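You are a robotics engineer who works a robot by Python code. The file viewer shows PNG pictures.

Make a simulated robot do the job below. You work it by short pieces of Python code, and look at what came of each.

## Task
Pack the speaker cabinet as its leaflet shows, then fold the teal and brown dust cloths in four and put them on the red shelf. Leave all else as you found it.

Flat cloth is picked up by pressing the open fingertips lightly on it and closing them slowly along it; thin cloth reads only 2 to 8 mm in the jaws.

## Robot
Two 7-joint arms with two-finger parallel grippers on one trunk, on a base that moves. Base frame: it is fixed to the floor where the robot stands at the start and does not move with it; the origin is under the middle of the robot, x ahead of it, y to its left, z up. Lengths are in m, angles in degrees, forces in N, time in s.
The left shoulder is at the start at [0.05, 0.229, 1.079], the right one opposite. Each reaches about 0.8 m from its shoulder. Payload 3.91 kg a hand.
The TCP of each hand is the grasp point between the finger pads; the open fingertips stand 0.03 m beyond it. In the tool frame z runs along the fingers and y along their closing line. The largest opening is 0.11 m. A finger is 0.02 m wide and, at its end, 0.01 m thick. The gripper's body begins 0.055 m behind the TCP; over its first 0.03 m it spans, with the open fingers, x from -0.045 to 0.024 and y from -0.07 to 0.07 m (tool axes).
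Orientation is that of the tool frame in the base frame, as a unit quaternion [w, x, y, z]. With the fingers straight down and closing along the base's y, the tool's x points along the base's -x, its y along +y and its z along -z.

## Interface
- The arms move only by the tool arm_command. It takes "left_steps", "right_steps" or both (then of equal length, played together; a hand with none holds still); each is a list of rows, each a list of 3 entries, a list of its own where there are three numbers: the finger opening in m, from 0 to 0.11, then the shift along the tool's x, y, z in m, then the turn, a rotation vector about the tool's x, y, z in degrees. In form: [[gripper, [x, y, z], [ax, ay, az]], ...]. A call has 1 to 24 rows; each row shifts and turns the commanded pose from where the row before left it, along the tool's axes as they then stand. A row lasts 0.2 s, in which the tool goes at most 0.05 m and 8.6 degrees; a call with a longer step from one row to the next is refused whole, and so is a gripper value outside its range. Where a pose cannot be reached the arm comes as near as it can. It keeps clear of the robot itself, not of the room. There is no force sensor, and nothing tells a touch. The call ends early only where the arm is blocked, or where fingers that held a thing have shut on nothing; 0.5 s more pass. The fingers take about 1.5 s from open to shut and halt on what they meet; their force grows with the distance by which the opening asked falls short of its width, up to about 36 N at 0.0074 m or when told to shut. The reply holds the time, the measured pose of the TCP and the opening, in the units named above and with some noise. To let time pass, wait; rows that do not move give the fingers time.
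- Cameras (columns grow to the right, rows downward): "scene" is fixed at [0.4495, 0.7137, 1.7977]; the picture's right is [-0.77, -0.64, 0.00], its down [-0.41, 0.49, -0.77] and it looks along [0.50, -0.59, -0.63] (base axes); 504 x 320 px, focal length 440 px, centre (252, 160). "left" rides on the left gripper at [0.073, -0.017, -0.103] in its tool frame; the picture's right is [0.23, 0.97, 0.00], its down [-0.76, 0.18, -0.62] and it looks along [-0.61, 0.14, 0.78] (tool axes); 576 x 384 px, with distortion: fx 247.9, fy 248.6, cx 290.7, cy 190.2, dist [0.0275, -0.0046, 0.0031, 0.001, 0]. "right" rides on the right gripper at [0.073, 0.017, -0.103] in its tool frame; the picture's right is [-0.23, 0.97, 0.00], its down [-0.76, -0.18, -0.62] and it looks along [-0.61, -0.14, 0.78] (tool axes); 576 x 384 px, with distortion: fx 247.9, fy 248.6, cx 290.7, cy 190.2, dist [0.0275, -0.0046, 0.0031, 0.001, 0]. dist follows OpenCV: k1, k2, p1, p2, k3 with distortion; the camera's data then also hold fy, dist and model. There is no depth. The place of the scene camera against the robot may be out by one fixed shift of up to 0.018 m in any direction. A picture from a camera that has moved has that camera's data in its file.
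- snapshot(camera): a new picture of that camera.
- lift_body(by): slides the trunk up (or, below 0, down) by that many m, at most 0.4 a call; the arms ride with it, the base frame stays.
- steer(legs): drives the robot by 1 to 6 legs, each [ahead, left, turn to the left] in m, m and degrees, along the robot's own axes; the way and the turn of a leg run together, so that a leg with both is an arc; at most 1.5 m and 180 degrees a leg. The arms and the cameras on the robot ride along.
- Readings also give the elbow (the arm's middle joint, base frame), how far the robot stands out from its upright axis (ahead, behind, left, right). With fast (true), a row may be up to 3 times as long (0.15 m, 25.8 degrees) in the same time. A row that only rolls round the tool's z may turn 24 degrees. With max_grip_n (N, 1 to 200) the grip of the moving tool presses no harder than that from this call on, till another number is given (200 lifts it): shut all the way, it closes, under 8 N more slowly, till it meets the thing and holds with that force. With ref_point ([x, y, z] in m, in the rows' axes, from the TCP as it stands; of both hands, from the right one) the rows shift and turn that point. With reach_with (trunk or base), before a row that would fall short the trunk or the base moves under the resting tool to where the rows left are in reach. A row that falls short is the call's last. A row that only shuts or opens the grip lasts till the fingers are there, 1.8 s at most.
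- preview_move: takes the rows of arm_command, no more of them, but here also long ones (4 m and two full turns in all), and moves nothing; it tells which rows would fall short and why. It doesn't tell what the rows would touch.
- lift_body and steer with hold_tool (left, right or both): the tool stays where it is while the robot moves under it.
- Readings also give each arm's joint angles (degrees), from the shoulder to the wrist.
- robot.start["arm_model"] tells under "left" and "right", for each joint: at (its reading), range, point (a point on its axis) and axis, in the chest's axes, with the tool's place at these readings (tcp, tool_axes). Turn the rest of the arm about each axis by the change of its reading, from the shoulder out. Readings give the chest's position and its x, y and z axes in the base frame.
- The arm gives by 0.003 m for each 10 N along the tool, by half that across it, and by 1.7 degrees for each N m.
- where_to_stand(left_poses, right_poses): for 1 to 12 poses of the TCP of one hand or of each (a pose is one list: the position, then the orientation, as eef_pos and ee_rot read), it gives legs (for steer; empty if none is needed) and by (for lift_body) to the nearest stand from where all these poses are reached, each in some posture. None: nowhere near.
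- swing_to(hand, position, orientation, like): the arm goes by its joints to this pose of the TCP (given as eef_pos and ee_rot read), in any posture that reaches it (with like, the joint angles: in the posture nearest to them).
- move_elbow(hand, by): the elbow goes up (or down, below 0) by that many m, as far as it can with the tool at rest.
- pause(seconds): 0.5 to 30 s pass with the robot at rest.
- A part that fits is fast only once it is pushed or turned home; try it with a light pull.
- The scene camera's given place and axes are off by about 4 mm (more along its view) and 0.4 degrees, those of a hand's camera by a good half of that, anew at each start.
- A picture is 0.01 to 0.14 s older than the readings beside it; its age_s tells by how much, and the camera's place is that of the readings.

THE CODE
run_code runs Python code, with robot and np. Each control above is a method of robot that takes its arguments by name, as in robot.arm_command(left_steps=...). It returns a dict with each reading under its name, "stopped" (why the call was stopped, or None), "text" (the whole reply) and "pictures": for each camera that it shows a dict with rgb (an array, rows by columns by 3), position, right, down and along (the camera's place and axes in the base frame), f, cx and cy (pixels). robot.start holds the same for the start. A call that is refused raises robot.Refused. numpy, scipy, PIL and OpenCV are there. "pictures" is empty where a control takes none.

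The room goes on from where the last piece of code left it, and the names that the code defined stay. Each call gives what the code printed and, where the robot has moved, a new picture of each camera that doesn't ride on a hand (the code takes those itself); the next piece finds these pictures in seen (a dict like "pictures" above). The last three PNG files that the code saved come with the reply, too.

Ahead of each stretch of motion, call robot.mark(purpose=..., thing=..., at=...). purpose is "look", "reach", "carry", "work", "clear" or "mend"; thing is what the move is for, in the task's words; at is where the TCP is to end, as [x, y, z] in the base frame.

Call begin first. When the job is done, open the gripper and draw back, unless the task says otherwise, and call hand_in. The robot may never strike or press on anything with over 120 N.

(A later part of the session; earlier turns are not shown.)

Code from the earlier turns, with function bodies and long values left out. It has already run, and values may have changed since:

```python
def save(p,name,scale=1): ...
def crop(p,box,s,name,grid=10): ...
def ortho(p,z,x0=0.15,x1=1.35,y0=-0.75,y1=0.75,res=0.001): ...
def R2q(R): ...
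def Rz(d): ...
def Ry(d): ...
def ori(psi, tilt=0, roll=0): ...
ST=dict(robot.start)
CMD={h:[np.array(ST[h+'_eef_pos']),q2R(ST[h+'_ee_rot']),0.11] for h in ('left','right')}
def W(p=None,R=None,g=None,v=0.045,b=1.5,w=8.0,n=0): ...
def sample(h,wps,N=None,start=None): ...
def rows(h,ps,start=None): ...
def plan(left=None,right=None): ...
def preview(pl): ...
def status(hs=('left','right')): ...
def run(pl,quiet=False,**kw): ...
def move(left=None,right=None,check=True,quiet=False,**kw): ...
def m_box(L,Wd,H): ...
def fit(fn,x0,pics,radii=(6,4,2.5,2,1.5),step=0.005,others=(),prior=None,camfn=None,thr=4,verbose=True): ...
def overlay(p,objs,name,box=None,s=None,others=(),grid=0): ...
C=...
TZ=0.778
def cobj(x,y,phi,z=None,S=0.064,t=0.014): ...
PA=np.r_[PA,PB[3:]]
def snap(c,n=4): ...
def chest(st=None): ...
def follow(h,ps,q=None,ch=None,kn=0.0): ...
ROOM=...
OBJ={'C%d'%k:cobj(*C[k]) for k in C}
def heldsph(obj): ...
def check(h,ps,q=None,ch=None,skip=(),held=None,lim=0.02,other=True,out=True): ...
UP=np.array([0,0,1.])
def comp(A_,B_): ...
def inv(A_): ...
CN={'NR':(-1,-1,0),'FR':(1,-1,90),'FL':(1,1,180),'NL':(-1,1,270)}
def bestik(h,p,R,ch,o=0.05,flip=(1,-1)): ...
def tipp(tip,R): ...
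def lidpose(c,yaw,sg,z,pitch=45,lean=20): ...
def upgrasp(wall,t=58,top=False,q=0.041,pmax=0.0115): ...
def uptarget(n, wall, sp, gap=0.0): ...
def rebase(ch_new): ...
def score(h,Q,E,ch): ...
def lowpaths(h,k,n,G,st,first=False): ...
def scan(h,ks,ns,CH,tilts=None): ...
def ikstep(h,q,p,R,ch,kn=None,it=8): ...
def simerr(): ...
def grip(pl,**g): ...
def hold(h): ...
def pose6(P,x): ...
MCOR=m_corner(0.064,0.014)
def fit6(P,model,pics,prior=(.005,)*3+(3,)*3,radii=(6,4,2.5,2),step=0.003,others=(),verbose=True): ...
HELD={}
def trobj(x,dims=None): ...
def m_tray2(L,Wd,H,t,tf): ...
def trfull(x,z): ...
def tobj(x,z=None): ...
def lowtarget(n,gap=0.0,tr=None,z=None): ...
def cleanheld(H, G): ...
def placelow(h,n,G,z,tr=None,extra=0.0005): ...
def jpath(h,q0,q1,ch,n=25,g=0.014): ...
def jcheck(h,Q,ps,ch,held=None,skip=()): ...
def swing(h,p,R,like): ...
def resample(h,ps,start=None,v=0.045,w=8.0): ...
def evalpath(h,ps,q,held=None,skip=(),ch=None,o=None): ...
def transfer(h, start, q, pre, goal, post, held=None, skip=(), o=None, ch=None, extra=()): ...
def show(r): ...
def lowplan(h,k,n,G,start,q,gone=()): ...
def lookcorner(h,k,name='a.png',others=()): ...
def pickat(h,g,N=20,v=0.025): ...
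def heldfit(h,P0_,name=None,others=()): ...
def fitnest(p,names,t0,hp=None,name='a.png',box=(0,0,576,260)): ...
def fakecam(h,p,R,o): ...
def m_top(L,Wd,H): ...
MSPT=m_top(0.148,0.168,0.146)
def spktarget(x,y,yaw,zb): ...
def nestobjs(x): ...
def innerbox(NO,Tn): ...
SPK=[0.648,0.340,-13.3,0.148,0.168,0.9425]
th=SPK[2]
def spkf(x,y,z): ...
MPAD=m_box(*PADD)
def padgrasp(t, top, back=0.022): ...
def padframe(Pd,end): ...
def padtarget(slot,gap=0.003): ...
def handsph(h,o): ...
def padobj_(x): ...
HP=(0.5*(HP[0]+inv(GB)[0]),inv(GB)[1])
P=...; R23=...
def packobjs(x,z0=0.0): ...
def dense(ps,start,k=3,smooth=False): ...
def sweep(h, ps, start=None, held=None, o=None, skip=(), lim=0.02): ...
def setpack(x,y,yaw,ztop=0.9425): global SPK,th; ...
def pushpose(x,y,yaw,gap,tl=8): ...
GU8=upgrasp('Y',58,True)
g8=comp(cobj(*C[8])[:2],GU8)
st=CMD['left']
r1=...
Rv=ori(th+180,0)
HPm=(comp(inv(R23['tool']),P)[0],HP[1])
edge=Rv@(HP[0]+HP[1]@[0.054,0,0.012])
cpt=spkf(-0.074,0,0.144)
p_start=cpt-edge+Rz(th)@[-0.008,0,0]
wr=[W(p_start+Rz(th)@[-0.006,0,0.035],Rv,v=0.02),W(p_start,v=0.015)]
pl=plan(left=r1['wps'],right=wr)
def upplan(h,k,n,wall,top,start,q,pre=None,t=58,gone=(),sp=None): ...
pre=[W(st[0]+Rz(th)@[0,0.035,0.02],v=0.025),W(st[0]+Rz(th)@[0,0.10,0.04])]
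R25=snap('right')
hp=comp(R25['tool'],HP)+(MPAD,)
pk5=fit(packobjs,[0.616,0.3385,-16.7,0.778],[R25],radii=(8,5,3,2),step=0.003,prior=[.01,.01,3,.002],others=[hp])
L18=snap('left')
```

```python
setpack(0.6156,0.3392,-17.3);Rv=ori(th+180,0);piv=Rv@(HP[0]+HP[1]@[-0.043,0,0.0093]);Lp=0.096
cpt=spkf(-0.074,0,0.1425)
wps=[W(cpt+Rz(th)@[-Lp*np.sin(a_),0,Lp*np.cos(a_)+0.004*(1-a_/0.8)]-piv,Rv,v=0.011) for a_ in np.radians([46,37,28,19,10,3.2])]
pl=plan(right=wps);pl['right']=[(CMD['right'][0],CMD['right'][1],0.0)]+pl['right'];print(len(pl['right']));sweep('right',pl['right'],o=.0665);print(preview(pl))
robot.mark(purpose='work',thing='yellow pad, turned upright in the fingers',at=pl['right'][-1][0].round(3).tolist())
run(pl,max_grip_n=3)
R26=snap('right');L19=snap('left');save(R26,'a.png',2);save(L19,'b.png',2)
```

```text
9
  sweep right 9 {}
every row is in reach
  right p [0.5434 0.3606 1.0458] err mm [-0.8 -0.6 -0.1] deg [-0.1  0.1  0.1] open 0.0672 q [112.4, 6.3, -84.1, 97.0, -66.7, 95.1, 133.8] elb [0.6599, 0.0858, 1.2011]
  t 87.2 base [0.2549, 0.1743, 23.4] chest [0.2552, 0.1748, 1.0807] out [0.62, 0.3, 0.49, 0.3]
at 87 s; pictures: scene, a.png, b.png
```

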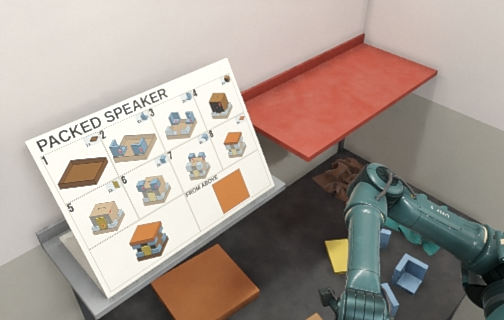

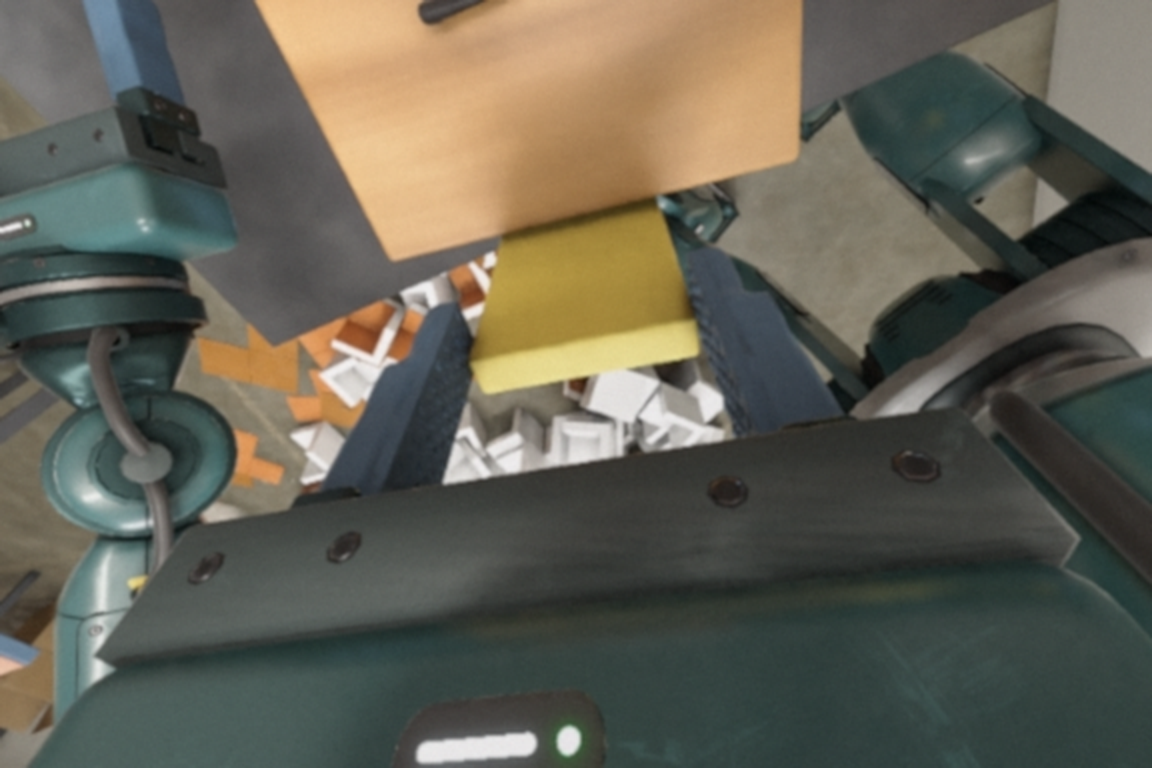

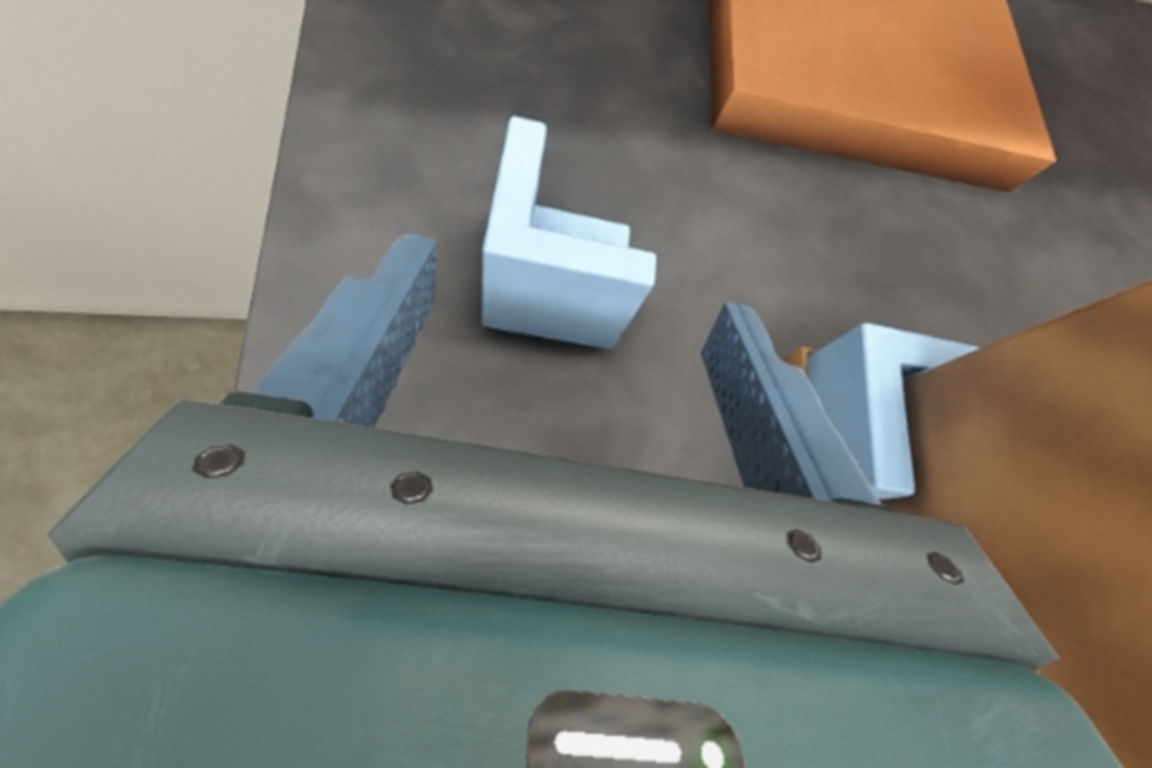

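```python
def spktop(p,x0=None,radii=(8,5,3,2),others=()):
    x=fit(lambda x:[(np.array([x[0],x[1],x[3]-0.146]),Rz(x[2]),MSPT)],x0 or SPK[:3]+[SPK[5]],[p],radii=radii,step=0.003,prior=[.02,.02,4,.004],others=others);print('spk',x.round(4));return x
sp1=spktop(R26)
tool=R26['tool'];Rp=Rz(th)@Ry(88);P0p=(tool[0]+piv-Rp@[-0.043,0,0.0093],Rp)
P=fit6(P0p,MPAD,[R26],prior=(.004,)*3+(3,3,1),radii=(8,6,4,3,2),others=[OBJ['spk']]);HP2=comp(inv(tool),P);print(HP2[0].round(4),HP2[1].round(3))
overlay(R26,[P+(MPAD,),(np.array([sp1[0],sp1[1],sp1[3]-0.146]),Rz(sp1[2]),MSPT)],'a.png',(110,0,420,220),4)
```

```text
fit [(100, 0.26)]
spk [  0.617    0.3379 -16.2169   0.9472]
  fit [(95, 0.25)]
   d [-0.5  0.5  3.6] [0.7 2.3 0.1]
[-0.013  -0.0004  0.0656] [[-0.006 -0.003  1.   ]
 [ 0.003 -1.    -0.003]
 [ 1.     0.002  0.006]]
at 87 s; pictures: a.png
```

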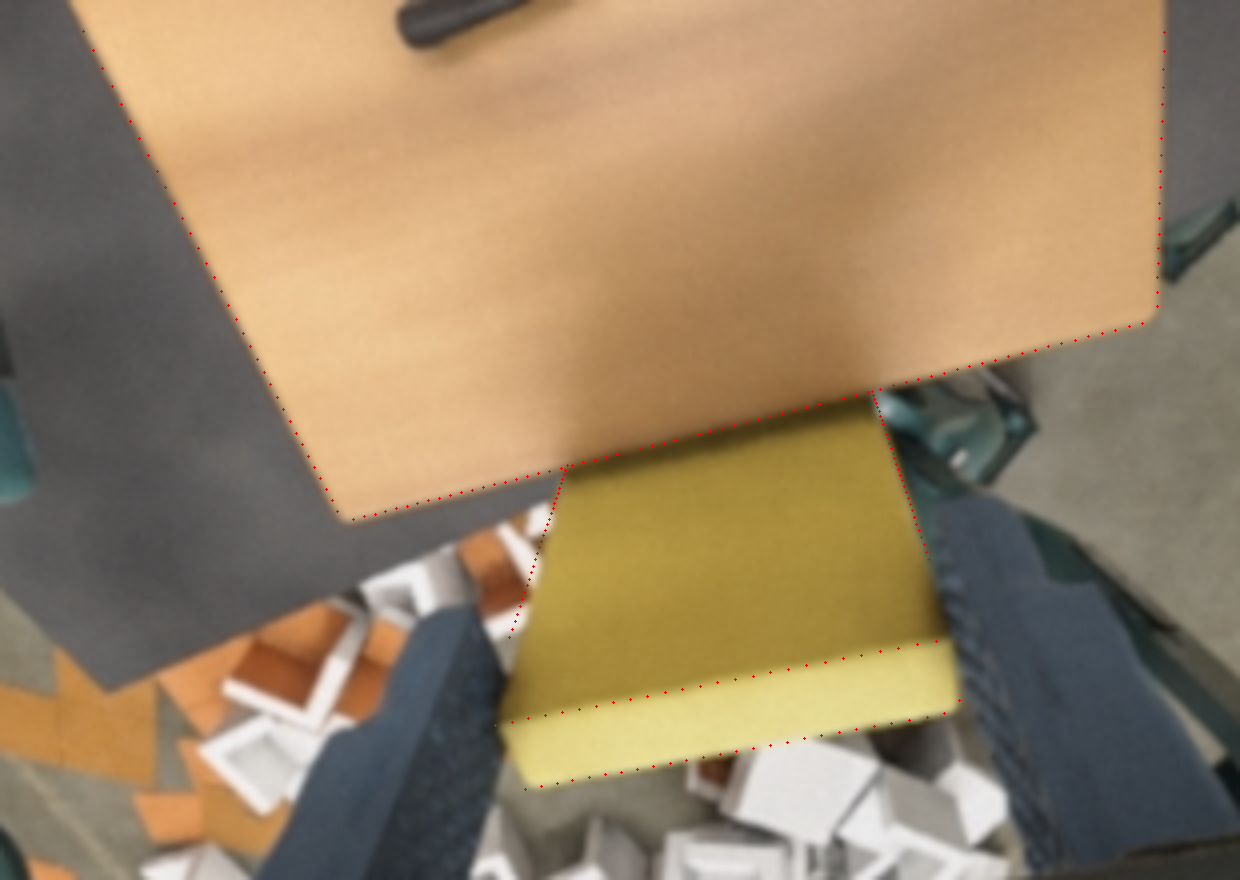

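```python
setpack(0.6165,0.3385,-16.6,0.9435);Rv=ori(th+180,0)
HP2=(np.array([-0.0128,0,0.0655]),np.array([[0,0,1.],[0,-1,0],[1,0,0]]))
def padtcp(slot,gap,lift,H): T=padtarget(slot,gap);a=comp(T,inv(H));return a[0]+lift*UP,a[1]
a=padtcp('far',0.010,0.075,HP2);p0=CMD['right'][0];print(a[0],(a[1]-Rv).round(3).max())
wps=[W(p0+Rz(th)@[-0.006,0,0.012],v=0.015,b=.5),W(np.r_[(p0+Rz(th)@[-0.004,0,0])[:2],1.108],v=0.03,b=0.7),W(np.r_[(a[0]+Rz(th)@[0.012,0,0])[:2],1.108],a[1],v=0.04,b=0.8),W(a[0],v=0.03)]
pl=plan(right=wps);sweep('right',pl['right'],held=HP2+(MPAD,),o=.0665);check('right',pl['right']);print(preview(pl))
```

```text
[0.70926563 0.31084537 0.9755    ] 0.0
  sweep right 12 {('spk', 'held'): (0.0039, 0.3), ('FR', 'held'): (0.0116, 12.0), ('FL', 'held'): (0.0116, 12.0)}
  right n 12 ikerr 0.0000 margin [49. 28. 42. 49. 96. 15. 38.] qend [ 113.   20. -105.   89.  -68.   84.  105.] {('spk', 'finger'): (0.0137, 11)}
every row is in reach
at 87 s; pictures: scene
```

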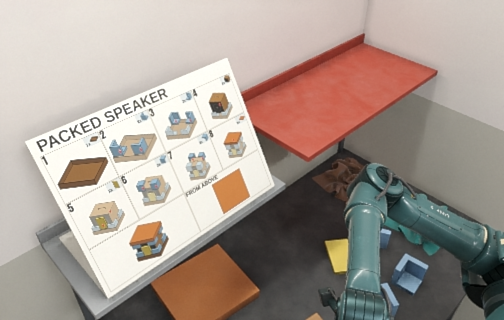

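```python
robot.mark(purpose='carry',thing='yellow pad for the back',at=padtcp('far',0.003,0,HP2)[0].round(3).tolist())
run(pl,max_grip_n=12)
R27=snap('right')
P=fit6(comp(R27['tool'],HP2),MPAD,[R27],prior=(.003,)*3+(2,2,1),radii=(5,3,2));print(comp(inv(R27['tool']),P)[0].round(4))
pk6=fit(packobjs,SPK[:3]+[0.779],[R27],radii=(8,5,3,2),step=0.003,prior=[.01,.01,3,.003],others=[P+(MPAD,)]);print(pk6.round(4))
overlay(R27,packobjs(pk6)+[P+(MPAD,)],'a.png',(100,0,480,240),3);crop(R27,(180,30,400,210),6,'b.png',0)
```

```text
right p [0.7084 0.3103 0.9744] err mm [-0.9 -0.5 -1.1] deg [-0.2  0.  -0.1] open 0.0665 q [106.5, 21.4, -96.7, 89.2, -74.6, 89.9, 107.0] elb [0.691, 0.011, 1.1608]
  t 90.1 base [0.2549, 0.1743, 23.4] chest [0.2552, 0.1748, 1.0788] out [0.62, 0.3, 0.49, 0.38]
  fit [(128, 0.34)]
   d [-1.   0.5 -5.8] [-0.9 -2.7  0.6]
[-0.0139 -0.0002  0.0713]
  fit [(241, 0.53)]
[  0.6172   0.3387 -16.2077   0.7753]
at 90 s; pictures: scene, a.png, b.png
```

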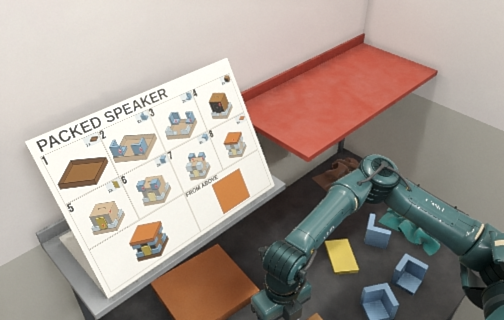

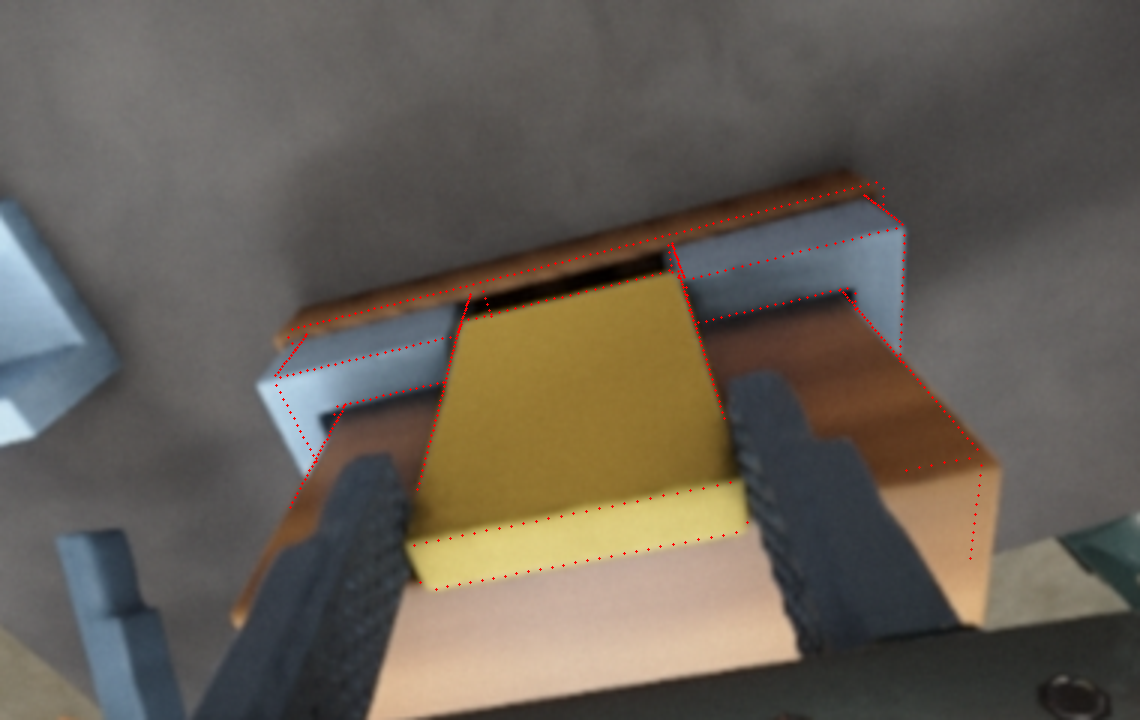

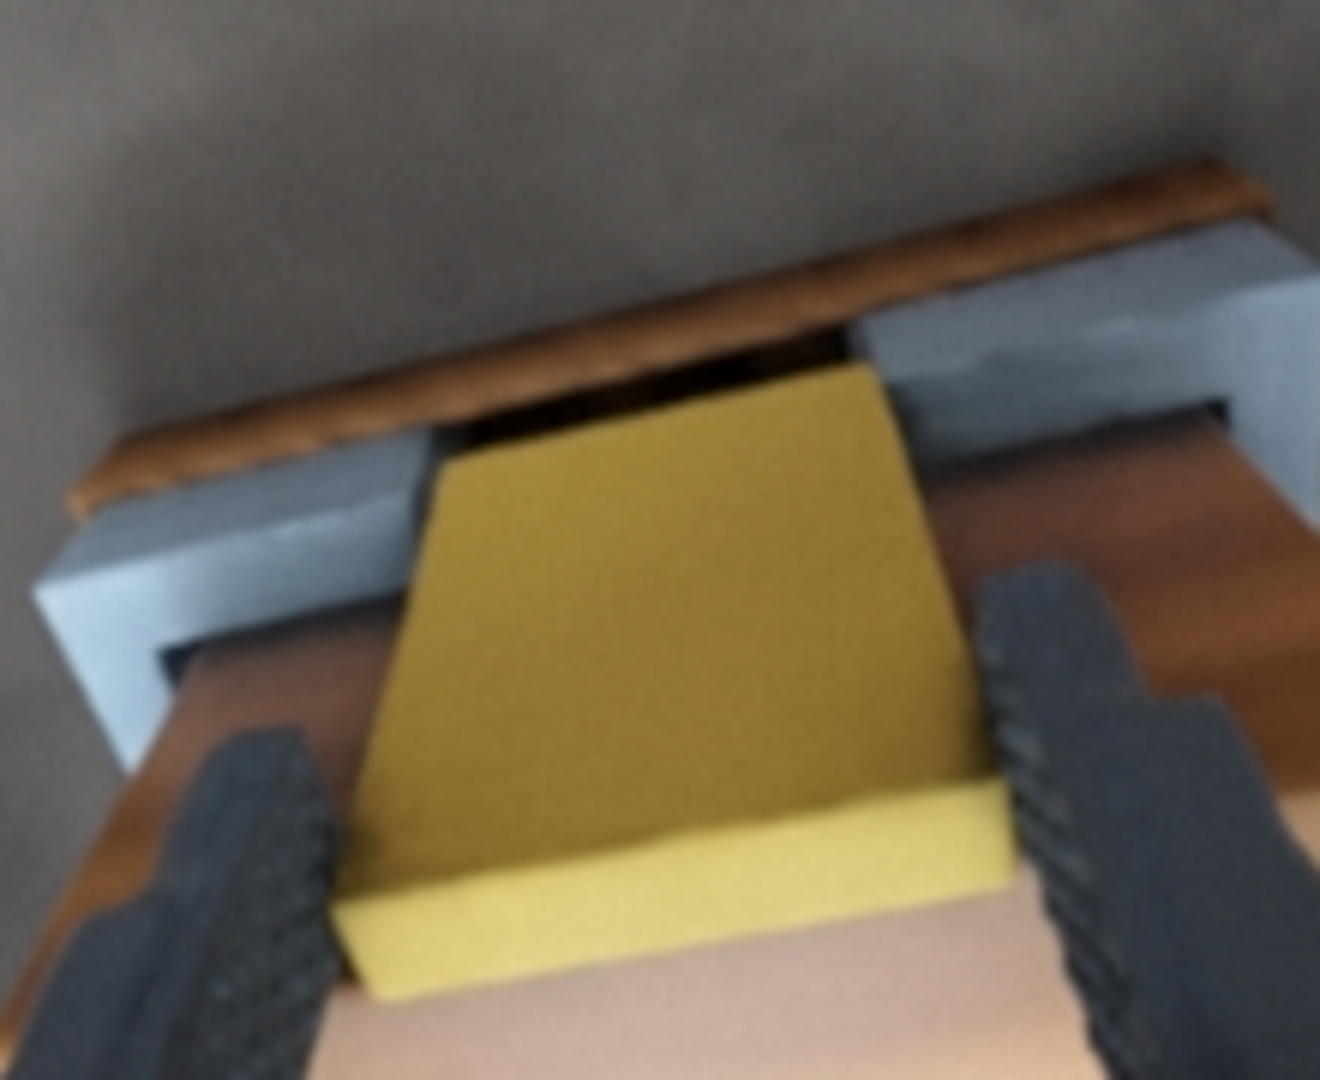

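```python
def inhand(p,H,x): # pivot about the top end, in the tool frame
    c=H[0]+H[1]@[-0.054,0,0.006];Rr=Ry(x[3]);return comp(p['tool'],(c+x[:3]+Rr@(H[0]-c),Rr@H[1]))
xh=fit(lambda x:[inhand(R27,HP2,x)+(MPAD,)],np.zeros(4),[R27],radii=(5,3,2),step=0.003,prior=[.001,.001,.0006,4]);print(xh.round(4));P=inhand(R27,HP2,xh)
def two(x,names): return [comp(lowtarget(n,0,x[:3],x[3]),(np.r_[x[4+3*i:6+3*i],0],Rz(x[6+3*i])))+(MCOR,) for i,n in enumerate(names)]+[tobj(x,x[3])]
x=fit(lambda x:two(x,['FR','FL']),[0.617,0.3405,-16.4,0.781]+[.001,.001,0]*2,[R27],radii=(6,4,3,2),step=0.003,prior=[.01,.01,3,.003]+[.001,.001,1]*2,others=[P+(MPAD,),OBJ['spk']]);print(x.round(4))
Tf=(np.r_[x[:2],x[3]],Rz(x[2]));O2=two(x,['FR','FL'])
xs=fit(lambda y:[(np.array([y[0],y[1],x[3]+0.0175]),Rz(y[2]),m_box(.149,.169,y[3]))],[0.617,0.338,-16.4,0.146],[R27],radii=(6,4,3,2),step=0.003,prior=[.004,.004,2,.003],others=O2+[P+(MPAD,)]);print('speaker',xs.round(4),(Tf[1].T@(np.r_[xs[:2],0]-Tf[0])).round(4))
def intray(P_,pts,Tf): return ((np.array(pts)@P_[1].T+P_[0]-Tf[0])@Tf[1]).round(4)
print('pad bottom',intray(P,[[.054,sy*.03325,z] for sy in(1,-1) for z in(0,.012)],Tf),'top',intray(P,[[-.054,0,0]],Tf))
print('FR end',intray(O2[0],[[.064,0,.064]],Tf),'FL end',intray(O2[1],[[0,.064,.064]],Tf))
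overlay(R27,O2+[P+(MPAD,),(np.array([xs[0],xs[1],x[3]+0.0175]),Rz(xs[2]),m_box(.149,.169,xs[3]))],'a.png',(160,40,450,220),4)
```

```text
fit [(114, 0.14)]
[ 2.0000e-04 -9.0000e-04 -1.0000e-04  1.7154e+00]
  fit [(265, 0.36)]
[ 6.15400e-01  3.41800e-01 -1.61598e+01  7.81200e-01  6.00000e-04
 -2.10000e-03 -8.36000e-01 -2.50000e-03  7.00000e-04  2.77800e-01]
  fit [(70, 0.42)]
speaker [  0.6165   0.3383 -16.1529   0.1475] [ 0.0021 -0.0031 -0.7812]
pad bottom [[ 0.0898  0.0303  0.0738]
 [ 0.1018  0.0302  0.0742]
 [ 0.089  -0.0362  0.0738]
 [ 0.101  -0.0363  0.0742]] top [[ 0.086  -0.0029  0.1818]]
FR end [[ 0.0951 -0.0374  0.067 ]] FL end [[0.0948 0.0373 0.067 ]]
at 90 s; pictures: a.png
```

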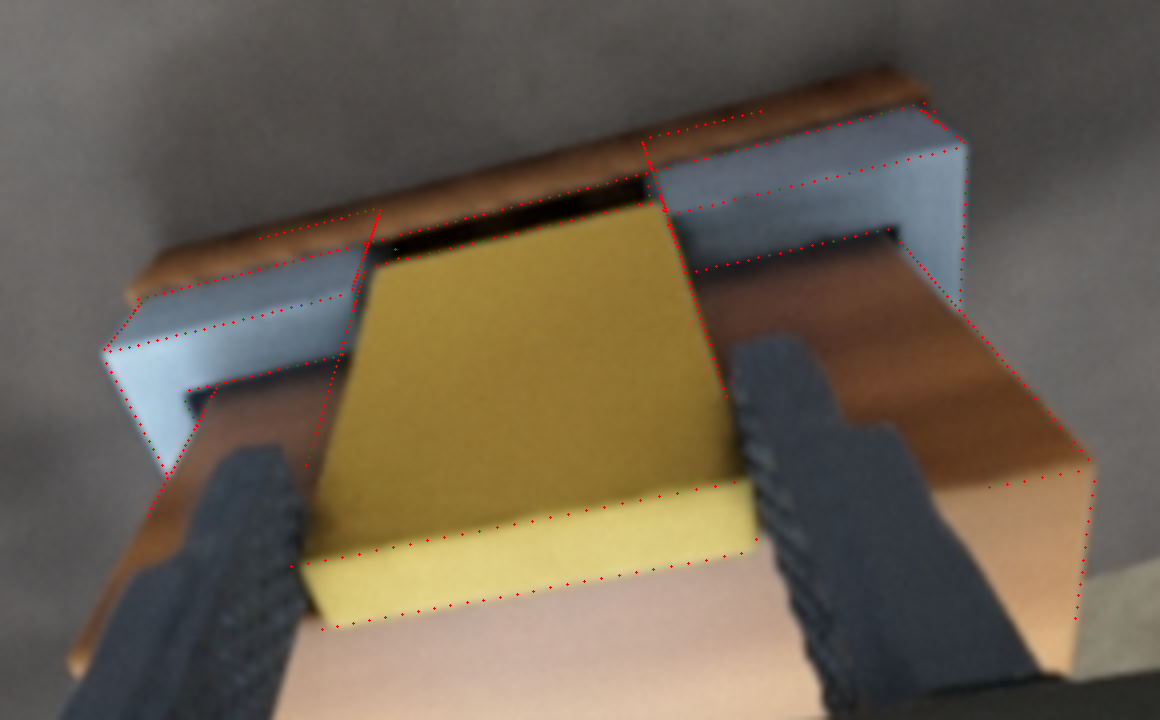

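```python
p0,R_=CMD['right'][:2];foot=p0+R_@[-0.004,0,0.123];Rn=Rz(0.4)@Rz(th)@Ry(2.0)@Rz(-th)@R_
print('foot shift if turned about TCP',(Rz(th).T@(p0+Rn@[-0.004,0,0.123]-foot)).round(4))
f1=foot+Tf[1]@[-0.009,0.0026,0];p1=f1-Rn@[-0.004,0,0.123]
pl=plan(right=[W(p1-0.001*UP,Rn,n=2,b=0.3),W(p1-0.04*UP,v=0.016),W(p1-0.067*UP,v=0.012)]);sweep('right',pl['right'],o=.0665)
run(pl)
R28=snap('right');crop(R28,(130,10,480,240),3,'a.png',0)
xh2=fit(lambda x:[inhand(R28,HP2,x)+(MPAD,)],xh,[R28],radii=(5,3,2),step=0.003,prior=[.001,.001,.0006,4],others=O2);print(xh2.round(4))
```

```text
foot shift if turned about TCP [-0.0043 -0.0001  0.0002]
  sweep right 7 {('spk', 'finger'): (0.0064, 3.0)}
  right p [0.7055 0.3139 0.9091] err mm [ 0.  -0.8  0.8] deg [-0.1 -0.   0.1] open 0.0665 q [99.8, 21.5, -99.5, 90.4, -78.9, 83.7, 106.9] elb [0.698, 0.0129, 1.126]
  t 91.8 base [0.2549, 0.1743, 23.4] chest [0.2551, 0.1745, 1.0789] out [0.62, 0.3, 0.49, 0.38]
  fit [(77, 0.38)]
[ 4.0000e-04 -5.0000e-04  2.0000e-04 -1.7658e+00]
at 92 s; pictures: scene, a.png
```

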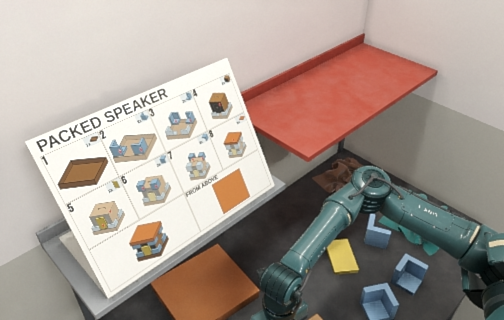

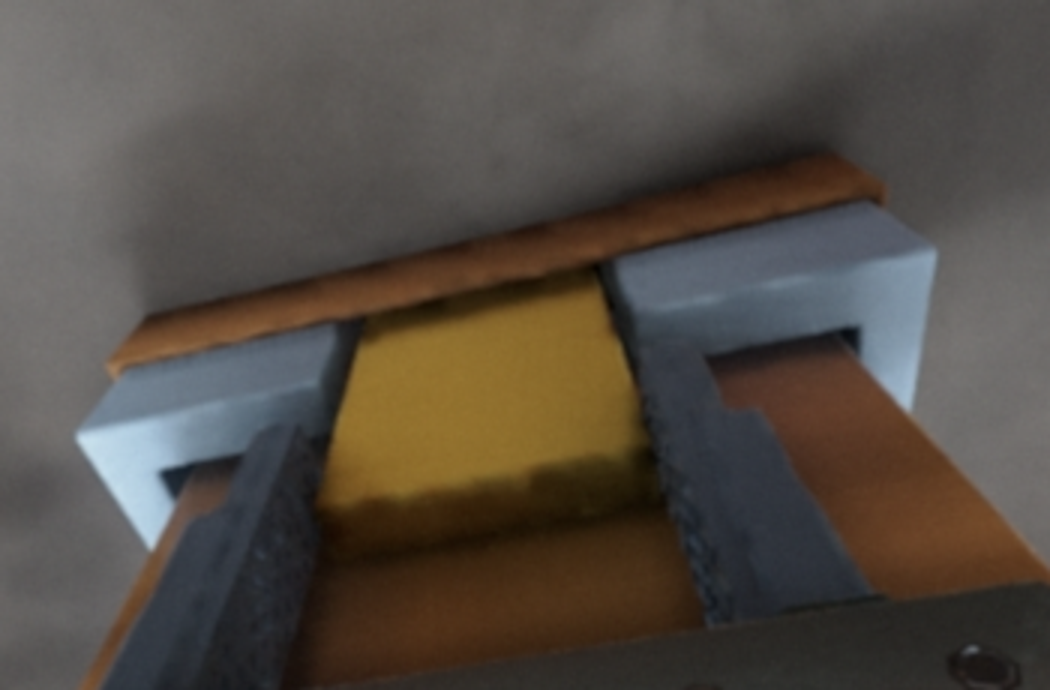

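```python
OBJ['padF']=padtarget('far')+(MPAD,)
st=[CMD['right'][0],CMD['right'][1],0.085];q=ST['right_joint angles'];ch=chest()
for top in(True,False):
    G=padgrasp(56,top,0.02);a=comp(padtarget('near'),G);print(top,[round(bestik('right',a[0]+dz*UP,a[1],ch,0.07)[0]) for dz in(0,0.07)],robot.where_to_stand(right_poses=[list(a[0])+R2q(a[1]),list(a[0]+0.07*UP)+R2q(a[1])])['text'])
pre=[W(st[0]+Rz(th)@[0.006,0,0.035],v=0.025),W(st[0]+Rz(th)@[0.035,-0.13,0.05])]
for t_ in(44,36):
    GA=padgrasp(t_,True,0.018);ga=comp(padframe(PA,'far'),GA)
    r1=transfer('right',st,q,pre,W(ga[0]+0.06*UP,ga[1],0.085),[W(ga[0],v=.025)]);print(t_,show(r1));sweep('right',r1['ps'],start=st)
    print(preview({'right':r1['ps']}))
```

```text
True [8, 9] legs: []
by: 0.0
False [8, 9] legs: []
by: 0.0
44 ({'ok': True, 'cost': 870, 'm': 14, 'c': {'table': 0.004, 'grey': 0.029, 'C3': 0.027, 'padA': 0.009, 'spk': 0.011, 'padF': 0.017}, 'tr': 520, 'n': 27}, [77.0, 70.0, -99.0, 62.0, -48.0, 96.0, -128.0])
  sweep right 27 {('spk', 'finger'): (0.0078, 0.3), ('padF', 'finger'): (0.0073, 0.3), ('table', 'finger'): (0.0037, 27.0), ('padA', 'finger'): (0.0092, 27.0)}
every row is in reach
36 ({'ok': True, 'cost': 826, 'm': 19, 'c': {'table': 0.004, 'grey': 0.027, 'C3': 0.026, 'padA': 0.009, 'spk': 0.011, 'padF': 0.017}, 'tr': 476, 'n': 27}, [79.0, 74.0, -97.0, 72.0, -56.0, 90.0, -122.0])
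  sweep right 27 {('spk', 'finger'): (0.0078, 0.3), ('padF', 'finger'): (0.0073, 0.3), ('table', 'finger'): (0.0037, 27.0), ('padA', 'finger'): (0.0092, 27.0)}
every row is in reach
at 92 s; pictures: scene
```

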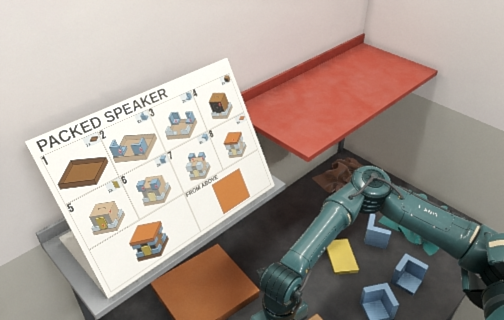

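```python
best={}
for t_,top in((52,False),(56,True)):
    GA=padgrasp(t_,top,0.02);ga=comp(padframe(PA,'far'),GA);a=comp(padtarget('near',0.003),GA)
    r1=transfer('right',st,q,pre,W(ga[0]+0.055*UP,ga[1],0.085),[W(ga[0],v=.025)]);print(t_,top,show(r1));sweep('right',r1['ps'],start=st)
    if r1['cost']>5000: continue
    back=Rz(th)@[-0.012,0,0]
    r2=transfer('right',r1['ps'][-1],r1['Q'][-1],[W(ga[0]+0.08*UP,g=0.0)],W(a[0]+0.09*UP+Rz(th)@[-0.03,-0.17,0],a[1]),[W(a[0]+0.08*UP+Rz(th)@[-0.025,-0.03,0]),W(a[0]+0.075*UP+back,v=.025),W(a[0],v=.03)],held=inv(GA)+(MPAD,),skip=('padA','table','tray'),o=.0665,extra=[0.1*UP,0.1*UP+np.array([0,.08,0])]);print(show(r2));sweep('right',r2['ps'],start=r1['ps'][-1],held=inv(GA)+(MPAD,),o=.0665,skip=('padA',))
    print(preview({'right':r1['ps']+r2['ps']}));best[top]=(GA,r1,r2)
```

```text
52 False ({'ok': True, 'cost': 533, 'm': 11, 'c': {'table': 0.004, 'C3': 0.027, 'padA': 0.009, 'spk': 0.011, 'padF': 0.017}, 'tr': 313, 'n': 14}, [79.0, 65.0, -108.0, 52.0, -38.0, 101.0, 46.0])
  sweep right 14 {('spk', 'finger'): (0.0078, 0.3), ('padF', 'finger'): (0.0073, 0.3), ('table', 'finger'): (0.0036, 14.0), ('padA', 'finger'): (0.0092, 14.0)}
({'ok': False, 'cost': 3105, 'm': 1, 'c': {'red': 0.017, 'NL': 0.004, 'NR': 0.004, 'spk': 0.003, 'self': -0.06}, 'tr': 636, 'n': 22}, [115.0, -22.0, -110.0, 101.0, -86.0, 93.0, 157.0])
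  sweep right 22 {('table', 'held'): (0.003, 22.0), ('red', 'wrist'): (0.0131, 5.7), ('NR', 'held'): (-0.0016, 19.7), ('NL', 'held'): (0.0037, 21.0), ('spk', 'held'): (0.003, 22.0), ('tray', 'held'): (-0.0007, 21.3)}
right hand would fall short: row 19, 20, 21 (row 19: the arm would meet the robot's body; short by 0.03 m and 7.0 degrees; another posture of the arm reaches the last pose; with reach_with the robot looks for a place from which the rows are in reach)
56 True ({'ok': True, 'cost': 1009, 'm': 6, 'c': {'table': 0.004, 'C3': 0.027, 'padA': 0.009, 'spk': 0.011, 'padF': 0.017}, 'tr': 595, 'n': 27}, [74.0, 63.0, -103.0, 46.0, -37.0, 106.0, -136.0])
  sweep right 27 {('spk', 'finger'): (0.0078, 0.3), ('padF', 'finger'): (0.0073, 0.3), ('table', 'finger'): (0.0035, 27.0), ('padA', 'finger'): (0.0092, 27.0)}
({'ok': False, 'cost': 2911, 'm': 4, 'c': {'red': 0.013, 'NL': 0.004, 'NR': 0.004, 'spk': 0.003, 'self': -0.05}, 'tr': 598, 'n': 22}, [114.0, -19.0, -109.0, 102.0, -86.0, 91.0, -25.0])
  sweep right 22 {('table', 'held'): (0.003, 22.0), ('red', 'wrist'): (0.0128, 6.0), ('NR', 'held'): (-0.0016, 19.7), ('NL', 'held'): (0.0037, 22.0), ('spk', 'held'): (0.003, 22.0), ('tray', 'held'): (-0.0007, 21.3)}
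right hand would fall short: row 20, 21, 22 (row 20: the arm would meet the robot's body; short by 0.031 m and 7.0 degrees; another posture of the arm reaches the last pose; with reach_with the robot looks for a place from which the rows are in reach)
at 92 s; pictures: scene
```

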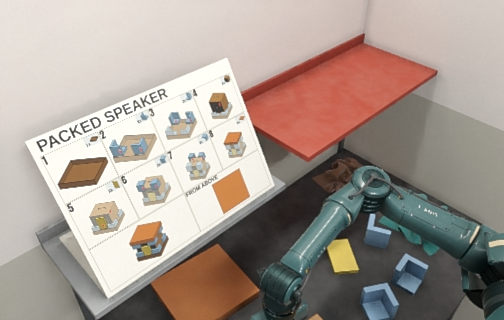

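```python
GA=padgrasp(42,True,0.018);ga=comp(padframe(PA,'far'),GA)
r1=transfer('right',st,q,pre,W(ga[0]+0.055*UP,ga[1],0.085),[]);print(show(r1));sweep('right',r1['ps'],start=st,lim=0.03)
pl={'right':[(st[0],st[1],0.085)]+r1['ps']};tx=preview(pl);print(tx)
robot.mark(purpose='reach',thing='yellow pad for the front',at=ga[0].round(3).tolist())
if 'every' in tx and r1['ok']:
    run(pl)
    R29=snap('right')
    pa_=fit(lambda x:[padobj_(x)],np.r_[PA[:3],TZ],[R29],radii=(10,8,6,4,2.5,2),step=0.003,prior=[1,1,100,.004]);print(pa_.round(4),PA[:3])
    c1=fit(lambda x:[cobj(*x)],C[1]+[TZ],[R29],radii=(8,6,4,2.5,2),step=0.003,prior=[1,1,100,.05]);print(c1.round(4))
    overlay(R29,[padobj_(pa_),cobj(*c1)]+packobjs(SPK[:3]+[0.779])+[OBJ['padF']],'a.png',(0,0,576,280),2)
```

```text
({'ok': True, 'cost': 746, 'm': 15, 'c': {'C3': 0.029, 'spk': 0.011, 'padF': 0.018}, 'tr': 506, 'n': 24}, [85.0, 74.0, -97.0, 69.0, -51.0, 100.0, -121.0])
  sweep right 24 {('spk', 'finger'): (0.0078, 0.3), ('padF', 'finger'): (0.0074, 0.3), ('C3', 'finger'): (0.0295, 24.0)}
every row is in reach
  right p [ 0.7942 -0.0883  0.8641] err mm [-0.7 -1.   0.1] deg [ 0.1 -0.1 -0. ] open 0.0843 q [84.2, 74.5, -96.7, 68.9, -51.0, 99.9, -120.9] elb [0.602, -0.2439, 1.0671]
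  t 98.2 base [0.2549, 0.1743, 23.4] chest [0.2554, 0.1748, 1.0793] out [0.62, 0.3, 0.49, 0.62]
  fit [(149, 0.22)]
[  0.7533  -0.0541 -43.6582   0.7823] [  0.75334471  -0.04965807 -42.2015472 ]
Traceback (most recent call last):
  File "code108", line 10, in <module>
    c1=fit(lambda x:[cobj(*x)],C[1]+[TZ],[R29],radii=(8,6,4,2.5,2),step=0.003,prior=[1,1,100,.05]);print(c1.round(4))
  File "code14", line 94, in fit
    x=least_squares(res,x,x_scale='jac',diff_step=None,max_nfev=15).x
      ~~~~~~~~~~~~~^^^^^^^^^^^^^^^^^^^^^^^^^^^^^^^^^^^^^^^^^^^^^^^^
  File "code14", line 92, in res
    r=np.concatenate(r);c=max(rad/4,0.4);r=np.sign(r)*c*np.sqrt(np.log1p((r/c)**2))
ValueError: need at least one array to concatenate
at 98 s; pictures: scene
```

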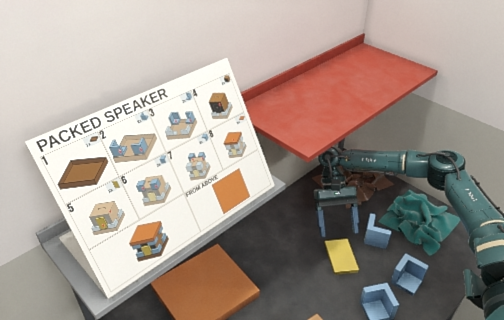

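```python
import inspect
status()
print(GA, pa_)
```

```text
  left p [0.7138 0.5349 0.8795] err mm [-0.   0.3 -0.4] deg [-0.1 -0.1  0.1] open 0.0836 q [116.1, 39.2, -145.8, 105.3, -27.1, -13.0, -42.6] elb [0.3461, 0.6679, 1.173]
  right p [ 0.7942 -0.0883  0.8641] err mm [-0.7 -1.   0.1] deg [ 0.1 -0.1 -0. ] open 0.0843 q [84.2, 74.5, -96.7, 68.9, -51.0, 99.9, -120.9] elb [0.602, -0.2439, 1.0671]
  t 98.2 base [0.2549, 0.1743, 23.4] chest [0.2554, 0.1748, 1.0793] out [0.62, 0.3, 0.49, 0.62]
(array([-5.60739182e-02,  2.45834597e-18,  3.09856508e-02]), array([[ 7.43144825e-01, -1.22464680e-16,  6.69130606e-01],
       [-9.10089932e-17, -1.00000000e+00, -8.19448655e-17],
       [ 6.69130606e-01,  0.00000000e+00, -7.43144825e-01]])) [  0.75331857  -0.05405268 -43.65821464   0.78230365]
at 98 s; pictures: none, as the robot has not moved
```

```python
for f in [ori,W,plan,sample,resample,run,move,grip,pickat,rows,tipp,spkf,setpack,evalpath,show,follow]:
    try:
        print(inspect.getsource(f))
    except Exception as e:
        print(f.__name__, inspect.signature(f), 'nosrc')
ps_=snap('scene'); save(ps_,'s.png',2) if 'k' in str(inspect.signature(save)) or True else None
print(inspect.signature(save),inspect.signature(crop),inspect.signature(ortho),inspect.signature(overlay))
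```

```text
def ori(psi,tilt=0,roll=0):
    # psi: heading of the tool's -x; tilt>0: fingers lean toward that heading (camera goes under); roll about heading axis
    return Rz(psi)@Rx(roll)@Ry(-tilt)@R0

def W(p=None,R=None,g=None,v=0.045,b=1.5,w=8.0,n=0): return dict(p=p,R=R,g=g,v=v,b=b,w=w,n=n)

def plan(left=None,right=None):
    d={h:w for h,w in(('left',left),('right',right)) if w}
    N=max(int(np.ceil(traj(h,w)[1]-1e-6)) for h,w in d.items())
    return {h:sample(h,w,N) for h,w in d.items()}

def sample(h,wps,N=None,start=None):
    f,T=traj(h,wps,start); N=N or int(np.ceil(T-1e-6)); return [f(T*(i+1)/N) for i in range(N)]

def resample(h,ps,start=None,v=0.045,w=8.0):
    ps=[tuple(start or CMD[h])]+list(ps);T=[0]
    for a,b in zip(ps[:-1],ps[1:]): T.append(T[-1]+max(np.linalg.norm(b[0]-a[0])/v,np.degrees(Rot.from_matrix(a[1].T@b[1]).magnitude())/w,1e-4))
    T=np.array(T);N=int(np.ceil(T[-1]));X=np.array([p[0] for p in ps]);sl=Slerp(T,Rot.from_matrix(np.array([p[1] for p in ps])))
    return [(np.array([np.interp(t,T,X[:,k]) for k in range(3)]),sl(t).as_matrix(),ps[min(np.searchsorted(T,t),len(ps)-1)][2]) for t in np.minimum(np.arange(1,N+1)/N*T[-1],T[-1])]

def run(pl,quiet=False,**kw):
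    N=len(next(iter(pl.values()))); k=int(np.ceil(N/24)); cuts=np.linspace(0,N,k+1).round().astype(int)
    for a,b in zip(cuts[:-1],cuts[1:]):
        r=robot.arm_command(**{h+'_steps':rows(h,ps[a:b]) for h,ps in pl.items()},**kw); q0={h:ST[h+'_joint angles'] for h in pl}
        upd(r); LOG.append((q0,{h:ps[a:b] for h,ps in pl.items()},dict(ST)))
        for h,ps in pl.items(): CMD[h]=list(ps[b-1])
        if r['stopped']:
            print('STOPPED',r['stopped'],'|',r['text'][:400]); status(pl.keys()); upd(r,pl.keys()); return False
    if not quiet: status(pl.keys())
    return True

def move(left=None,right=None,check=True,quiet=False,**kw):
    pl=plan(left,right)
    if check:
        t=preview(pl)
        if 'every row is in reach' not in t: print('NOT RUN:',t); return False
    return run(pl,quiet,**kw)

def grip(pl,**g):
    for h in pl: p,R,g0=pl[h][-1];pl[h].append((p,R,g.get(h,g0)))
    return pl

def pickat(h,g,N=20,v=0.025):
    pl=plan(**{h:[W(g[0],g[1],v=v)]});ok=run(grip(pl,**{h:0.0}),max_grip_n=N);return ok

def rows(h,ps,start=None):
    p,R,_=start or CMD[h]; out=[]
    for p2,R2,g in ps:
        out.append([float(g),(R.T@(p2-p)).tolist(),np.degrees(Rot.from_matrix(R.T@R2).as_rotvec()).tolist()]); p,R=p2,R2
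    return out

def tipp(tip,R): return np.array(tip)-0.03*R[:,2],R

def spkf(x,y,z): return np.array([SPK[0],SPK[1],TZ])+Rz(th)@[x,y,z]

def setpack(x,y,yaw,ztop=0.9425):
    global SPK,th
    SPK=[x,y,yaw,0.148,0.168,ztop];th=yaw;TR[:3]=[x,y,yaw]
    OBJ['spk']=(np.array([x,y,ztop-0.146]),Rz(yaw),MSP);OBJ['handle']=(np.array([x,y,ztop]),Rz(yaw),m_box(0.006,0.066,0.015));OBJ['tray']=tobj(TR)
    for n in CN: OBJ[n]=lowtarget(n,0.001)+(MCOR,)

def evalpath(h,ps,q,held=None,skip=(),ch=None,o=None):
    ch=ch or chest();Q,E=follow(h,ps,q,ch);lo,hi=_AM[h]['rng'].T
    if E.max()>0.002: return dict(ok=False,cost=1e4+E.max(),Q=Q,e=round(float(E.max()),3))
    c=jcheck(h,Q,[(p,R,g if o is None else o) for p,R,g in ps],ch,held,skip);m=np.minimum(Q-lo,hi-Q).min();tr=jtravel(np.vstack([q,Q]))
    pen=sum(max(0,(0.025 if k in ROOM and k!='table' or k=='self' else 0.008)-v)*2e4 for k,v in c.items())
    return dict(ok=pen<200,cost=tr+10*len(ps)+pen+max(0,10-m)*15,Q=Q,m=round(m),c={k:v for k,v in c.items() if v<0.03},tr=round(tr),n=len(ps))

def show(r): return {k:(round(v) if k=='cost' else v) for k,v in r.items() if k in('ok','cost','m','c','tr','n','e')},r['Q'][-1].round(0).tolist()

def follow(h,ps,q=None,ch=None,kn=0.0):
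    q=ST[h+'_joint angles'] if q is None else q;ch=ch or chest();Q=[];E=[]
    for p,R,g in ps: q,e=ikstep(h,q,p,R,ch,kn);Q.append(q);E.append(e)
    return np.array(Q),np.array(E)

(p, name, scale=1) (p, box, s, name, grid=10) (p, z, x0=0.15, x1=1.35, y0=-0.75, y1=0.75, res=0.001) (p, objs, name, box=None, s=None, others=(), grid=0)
at 98 s; pictures: s.png
```

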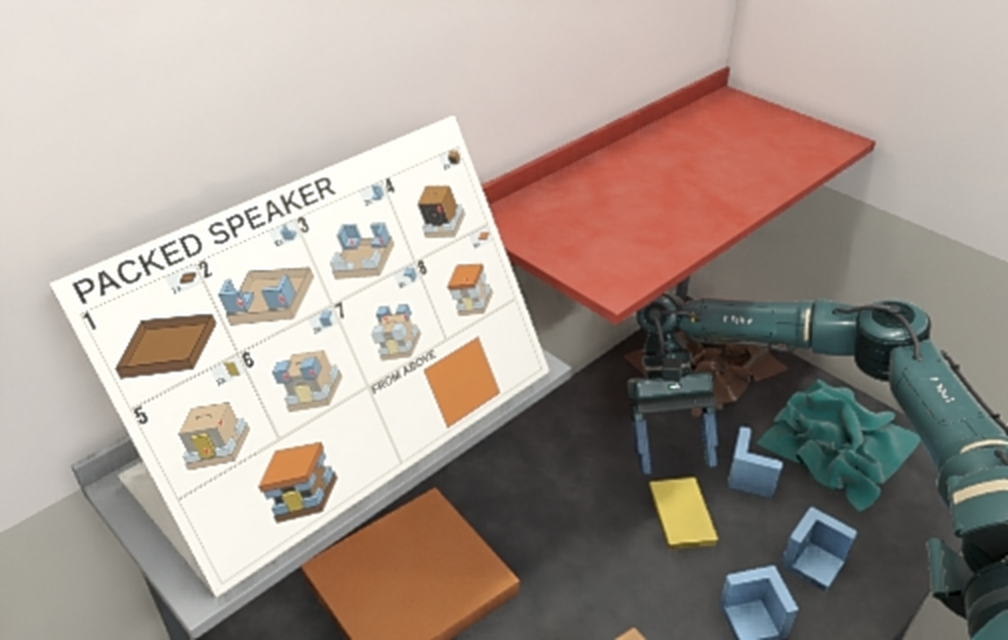

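```python
pr=snap('right');pl_=snap('left');save(pr,'r.png',2);save(pl_,'l.png',2)
print(HP2, TZ, th, SPK)
print({k:(np.round(v[0],3)) for k,v in OBJ.items()}); print(ROOM.keys())
print(HELD)
print(MPAD if len(str(MPAD))<600 else type(MPAD))
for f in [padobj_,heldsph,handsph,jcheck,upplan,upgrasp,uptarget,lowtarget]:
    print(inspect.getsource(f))
```

```text
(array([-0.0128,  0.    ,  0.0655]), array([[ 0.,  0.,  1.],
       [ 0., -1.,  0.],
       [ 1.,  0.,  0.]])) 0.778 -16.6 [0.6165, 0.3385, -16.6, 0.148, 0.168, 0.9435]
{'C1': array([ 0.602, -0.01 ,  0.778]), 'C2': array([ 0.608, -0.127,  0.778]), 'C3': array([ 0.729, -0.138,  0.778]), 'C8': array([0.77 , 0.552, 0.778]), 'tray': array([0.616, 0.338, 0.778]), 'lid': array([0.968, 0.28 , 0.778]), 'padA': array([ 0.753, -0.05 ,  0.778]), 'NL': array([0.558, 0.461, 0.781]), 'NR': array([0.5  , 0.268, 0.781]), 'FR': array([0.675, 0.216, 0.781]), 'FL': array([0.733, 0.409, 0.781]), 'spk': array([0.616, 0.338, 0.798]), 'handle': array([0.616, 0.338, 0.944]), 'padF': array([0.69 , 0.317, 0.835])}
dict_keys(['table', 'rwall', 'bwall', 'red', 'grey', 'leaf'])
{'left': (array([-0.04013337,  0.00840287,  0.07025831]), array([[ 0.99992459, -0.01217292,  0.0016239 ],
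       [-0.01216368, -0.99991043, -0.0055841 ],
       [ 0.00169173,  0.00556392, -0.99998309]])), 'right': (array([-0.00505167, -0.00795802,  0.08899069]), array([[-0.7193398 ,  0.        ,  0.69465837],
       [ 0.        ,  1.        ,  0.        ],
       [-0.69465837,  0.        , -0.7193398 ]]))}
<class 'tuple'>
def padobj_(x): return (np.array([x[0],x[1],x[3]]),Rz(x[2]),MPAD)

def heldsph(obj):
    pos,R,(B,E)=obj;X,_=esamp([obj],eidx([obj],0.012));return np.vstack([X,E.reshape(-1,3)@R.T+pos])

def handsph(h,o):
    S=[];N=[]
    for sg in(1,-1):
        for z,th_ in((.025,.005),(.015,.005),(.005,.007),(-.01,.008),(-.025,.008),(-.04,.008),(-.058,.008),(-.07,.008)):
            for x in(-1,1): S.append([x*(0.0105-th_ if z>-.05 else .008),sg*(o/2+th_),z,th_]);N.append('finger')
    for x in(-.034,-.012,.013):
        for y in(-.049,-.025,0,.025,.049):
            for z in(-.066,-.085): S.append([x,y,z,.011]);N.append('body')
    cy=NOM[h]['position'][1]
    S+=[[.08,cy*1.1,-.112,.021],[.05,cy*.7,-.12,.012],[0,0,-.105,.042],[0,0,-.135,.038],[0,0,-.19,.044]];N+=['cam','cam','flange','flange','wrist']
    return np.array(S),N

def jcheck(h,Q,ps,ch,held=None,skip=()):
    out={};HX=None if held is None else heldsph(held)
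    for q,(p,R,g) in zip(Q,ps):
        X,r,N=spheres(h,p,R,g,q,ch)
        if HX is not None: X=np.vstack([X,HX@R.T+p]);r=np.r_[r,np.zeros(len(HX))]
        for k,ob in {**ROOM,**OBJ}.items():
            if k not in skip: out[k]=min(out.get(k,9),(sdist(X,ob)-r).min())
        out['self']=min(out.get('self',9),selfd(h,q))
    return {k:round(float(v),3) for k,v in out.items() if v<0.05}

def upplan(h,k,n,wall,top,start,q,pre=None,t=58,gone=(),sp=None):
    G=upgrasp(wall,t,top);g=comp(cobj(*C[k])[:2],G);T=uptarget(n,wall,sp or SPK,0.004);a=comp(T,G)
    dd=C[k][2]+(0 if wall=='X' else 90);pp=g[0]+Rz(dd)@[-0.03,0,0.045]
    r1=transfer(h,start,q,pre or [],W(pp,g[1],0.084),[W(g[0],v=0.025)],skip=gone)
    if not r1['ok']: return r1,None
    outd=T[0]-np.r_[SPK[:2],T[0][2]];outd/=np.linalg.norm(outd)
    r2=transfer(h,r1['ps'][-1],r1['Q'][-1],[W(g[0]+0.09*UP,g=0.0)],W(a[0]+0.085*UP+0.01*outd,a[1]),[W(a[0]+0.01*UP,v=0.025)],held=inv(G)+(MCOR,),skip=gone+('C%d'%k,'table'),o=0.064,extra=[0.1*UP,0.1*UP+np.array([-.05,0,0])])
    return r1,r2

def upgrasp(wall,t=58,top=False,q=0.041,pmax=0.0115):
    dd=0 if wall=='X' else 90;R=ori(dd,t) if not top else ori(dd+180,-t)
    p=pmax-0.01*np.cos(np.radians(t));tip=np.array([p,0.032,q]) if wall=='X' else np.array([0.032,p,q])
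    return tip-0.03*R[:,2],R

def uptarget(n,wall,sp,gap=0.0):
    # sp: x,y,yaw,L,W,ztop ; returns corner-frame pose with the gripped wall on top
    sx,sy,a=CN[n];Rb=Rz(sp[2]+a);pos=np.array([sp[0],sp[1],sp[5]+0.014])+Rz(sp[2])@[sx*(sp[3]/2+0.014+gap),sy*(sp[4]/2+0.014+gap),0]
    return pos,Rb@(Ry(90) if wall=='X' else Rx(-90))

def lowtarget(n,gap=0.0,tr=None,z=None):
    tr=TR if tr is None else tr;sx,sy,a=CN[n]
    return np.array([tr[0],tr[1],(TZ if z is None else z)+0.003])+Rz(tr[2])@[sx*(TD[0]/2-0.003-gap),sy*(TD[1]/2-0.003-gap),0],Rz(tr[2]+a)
at 98 s; pictures: r.png, l.png
```

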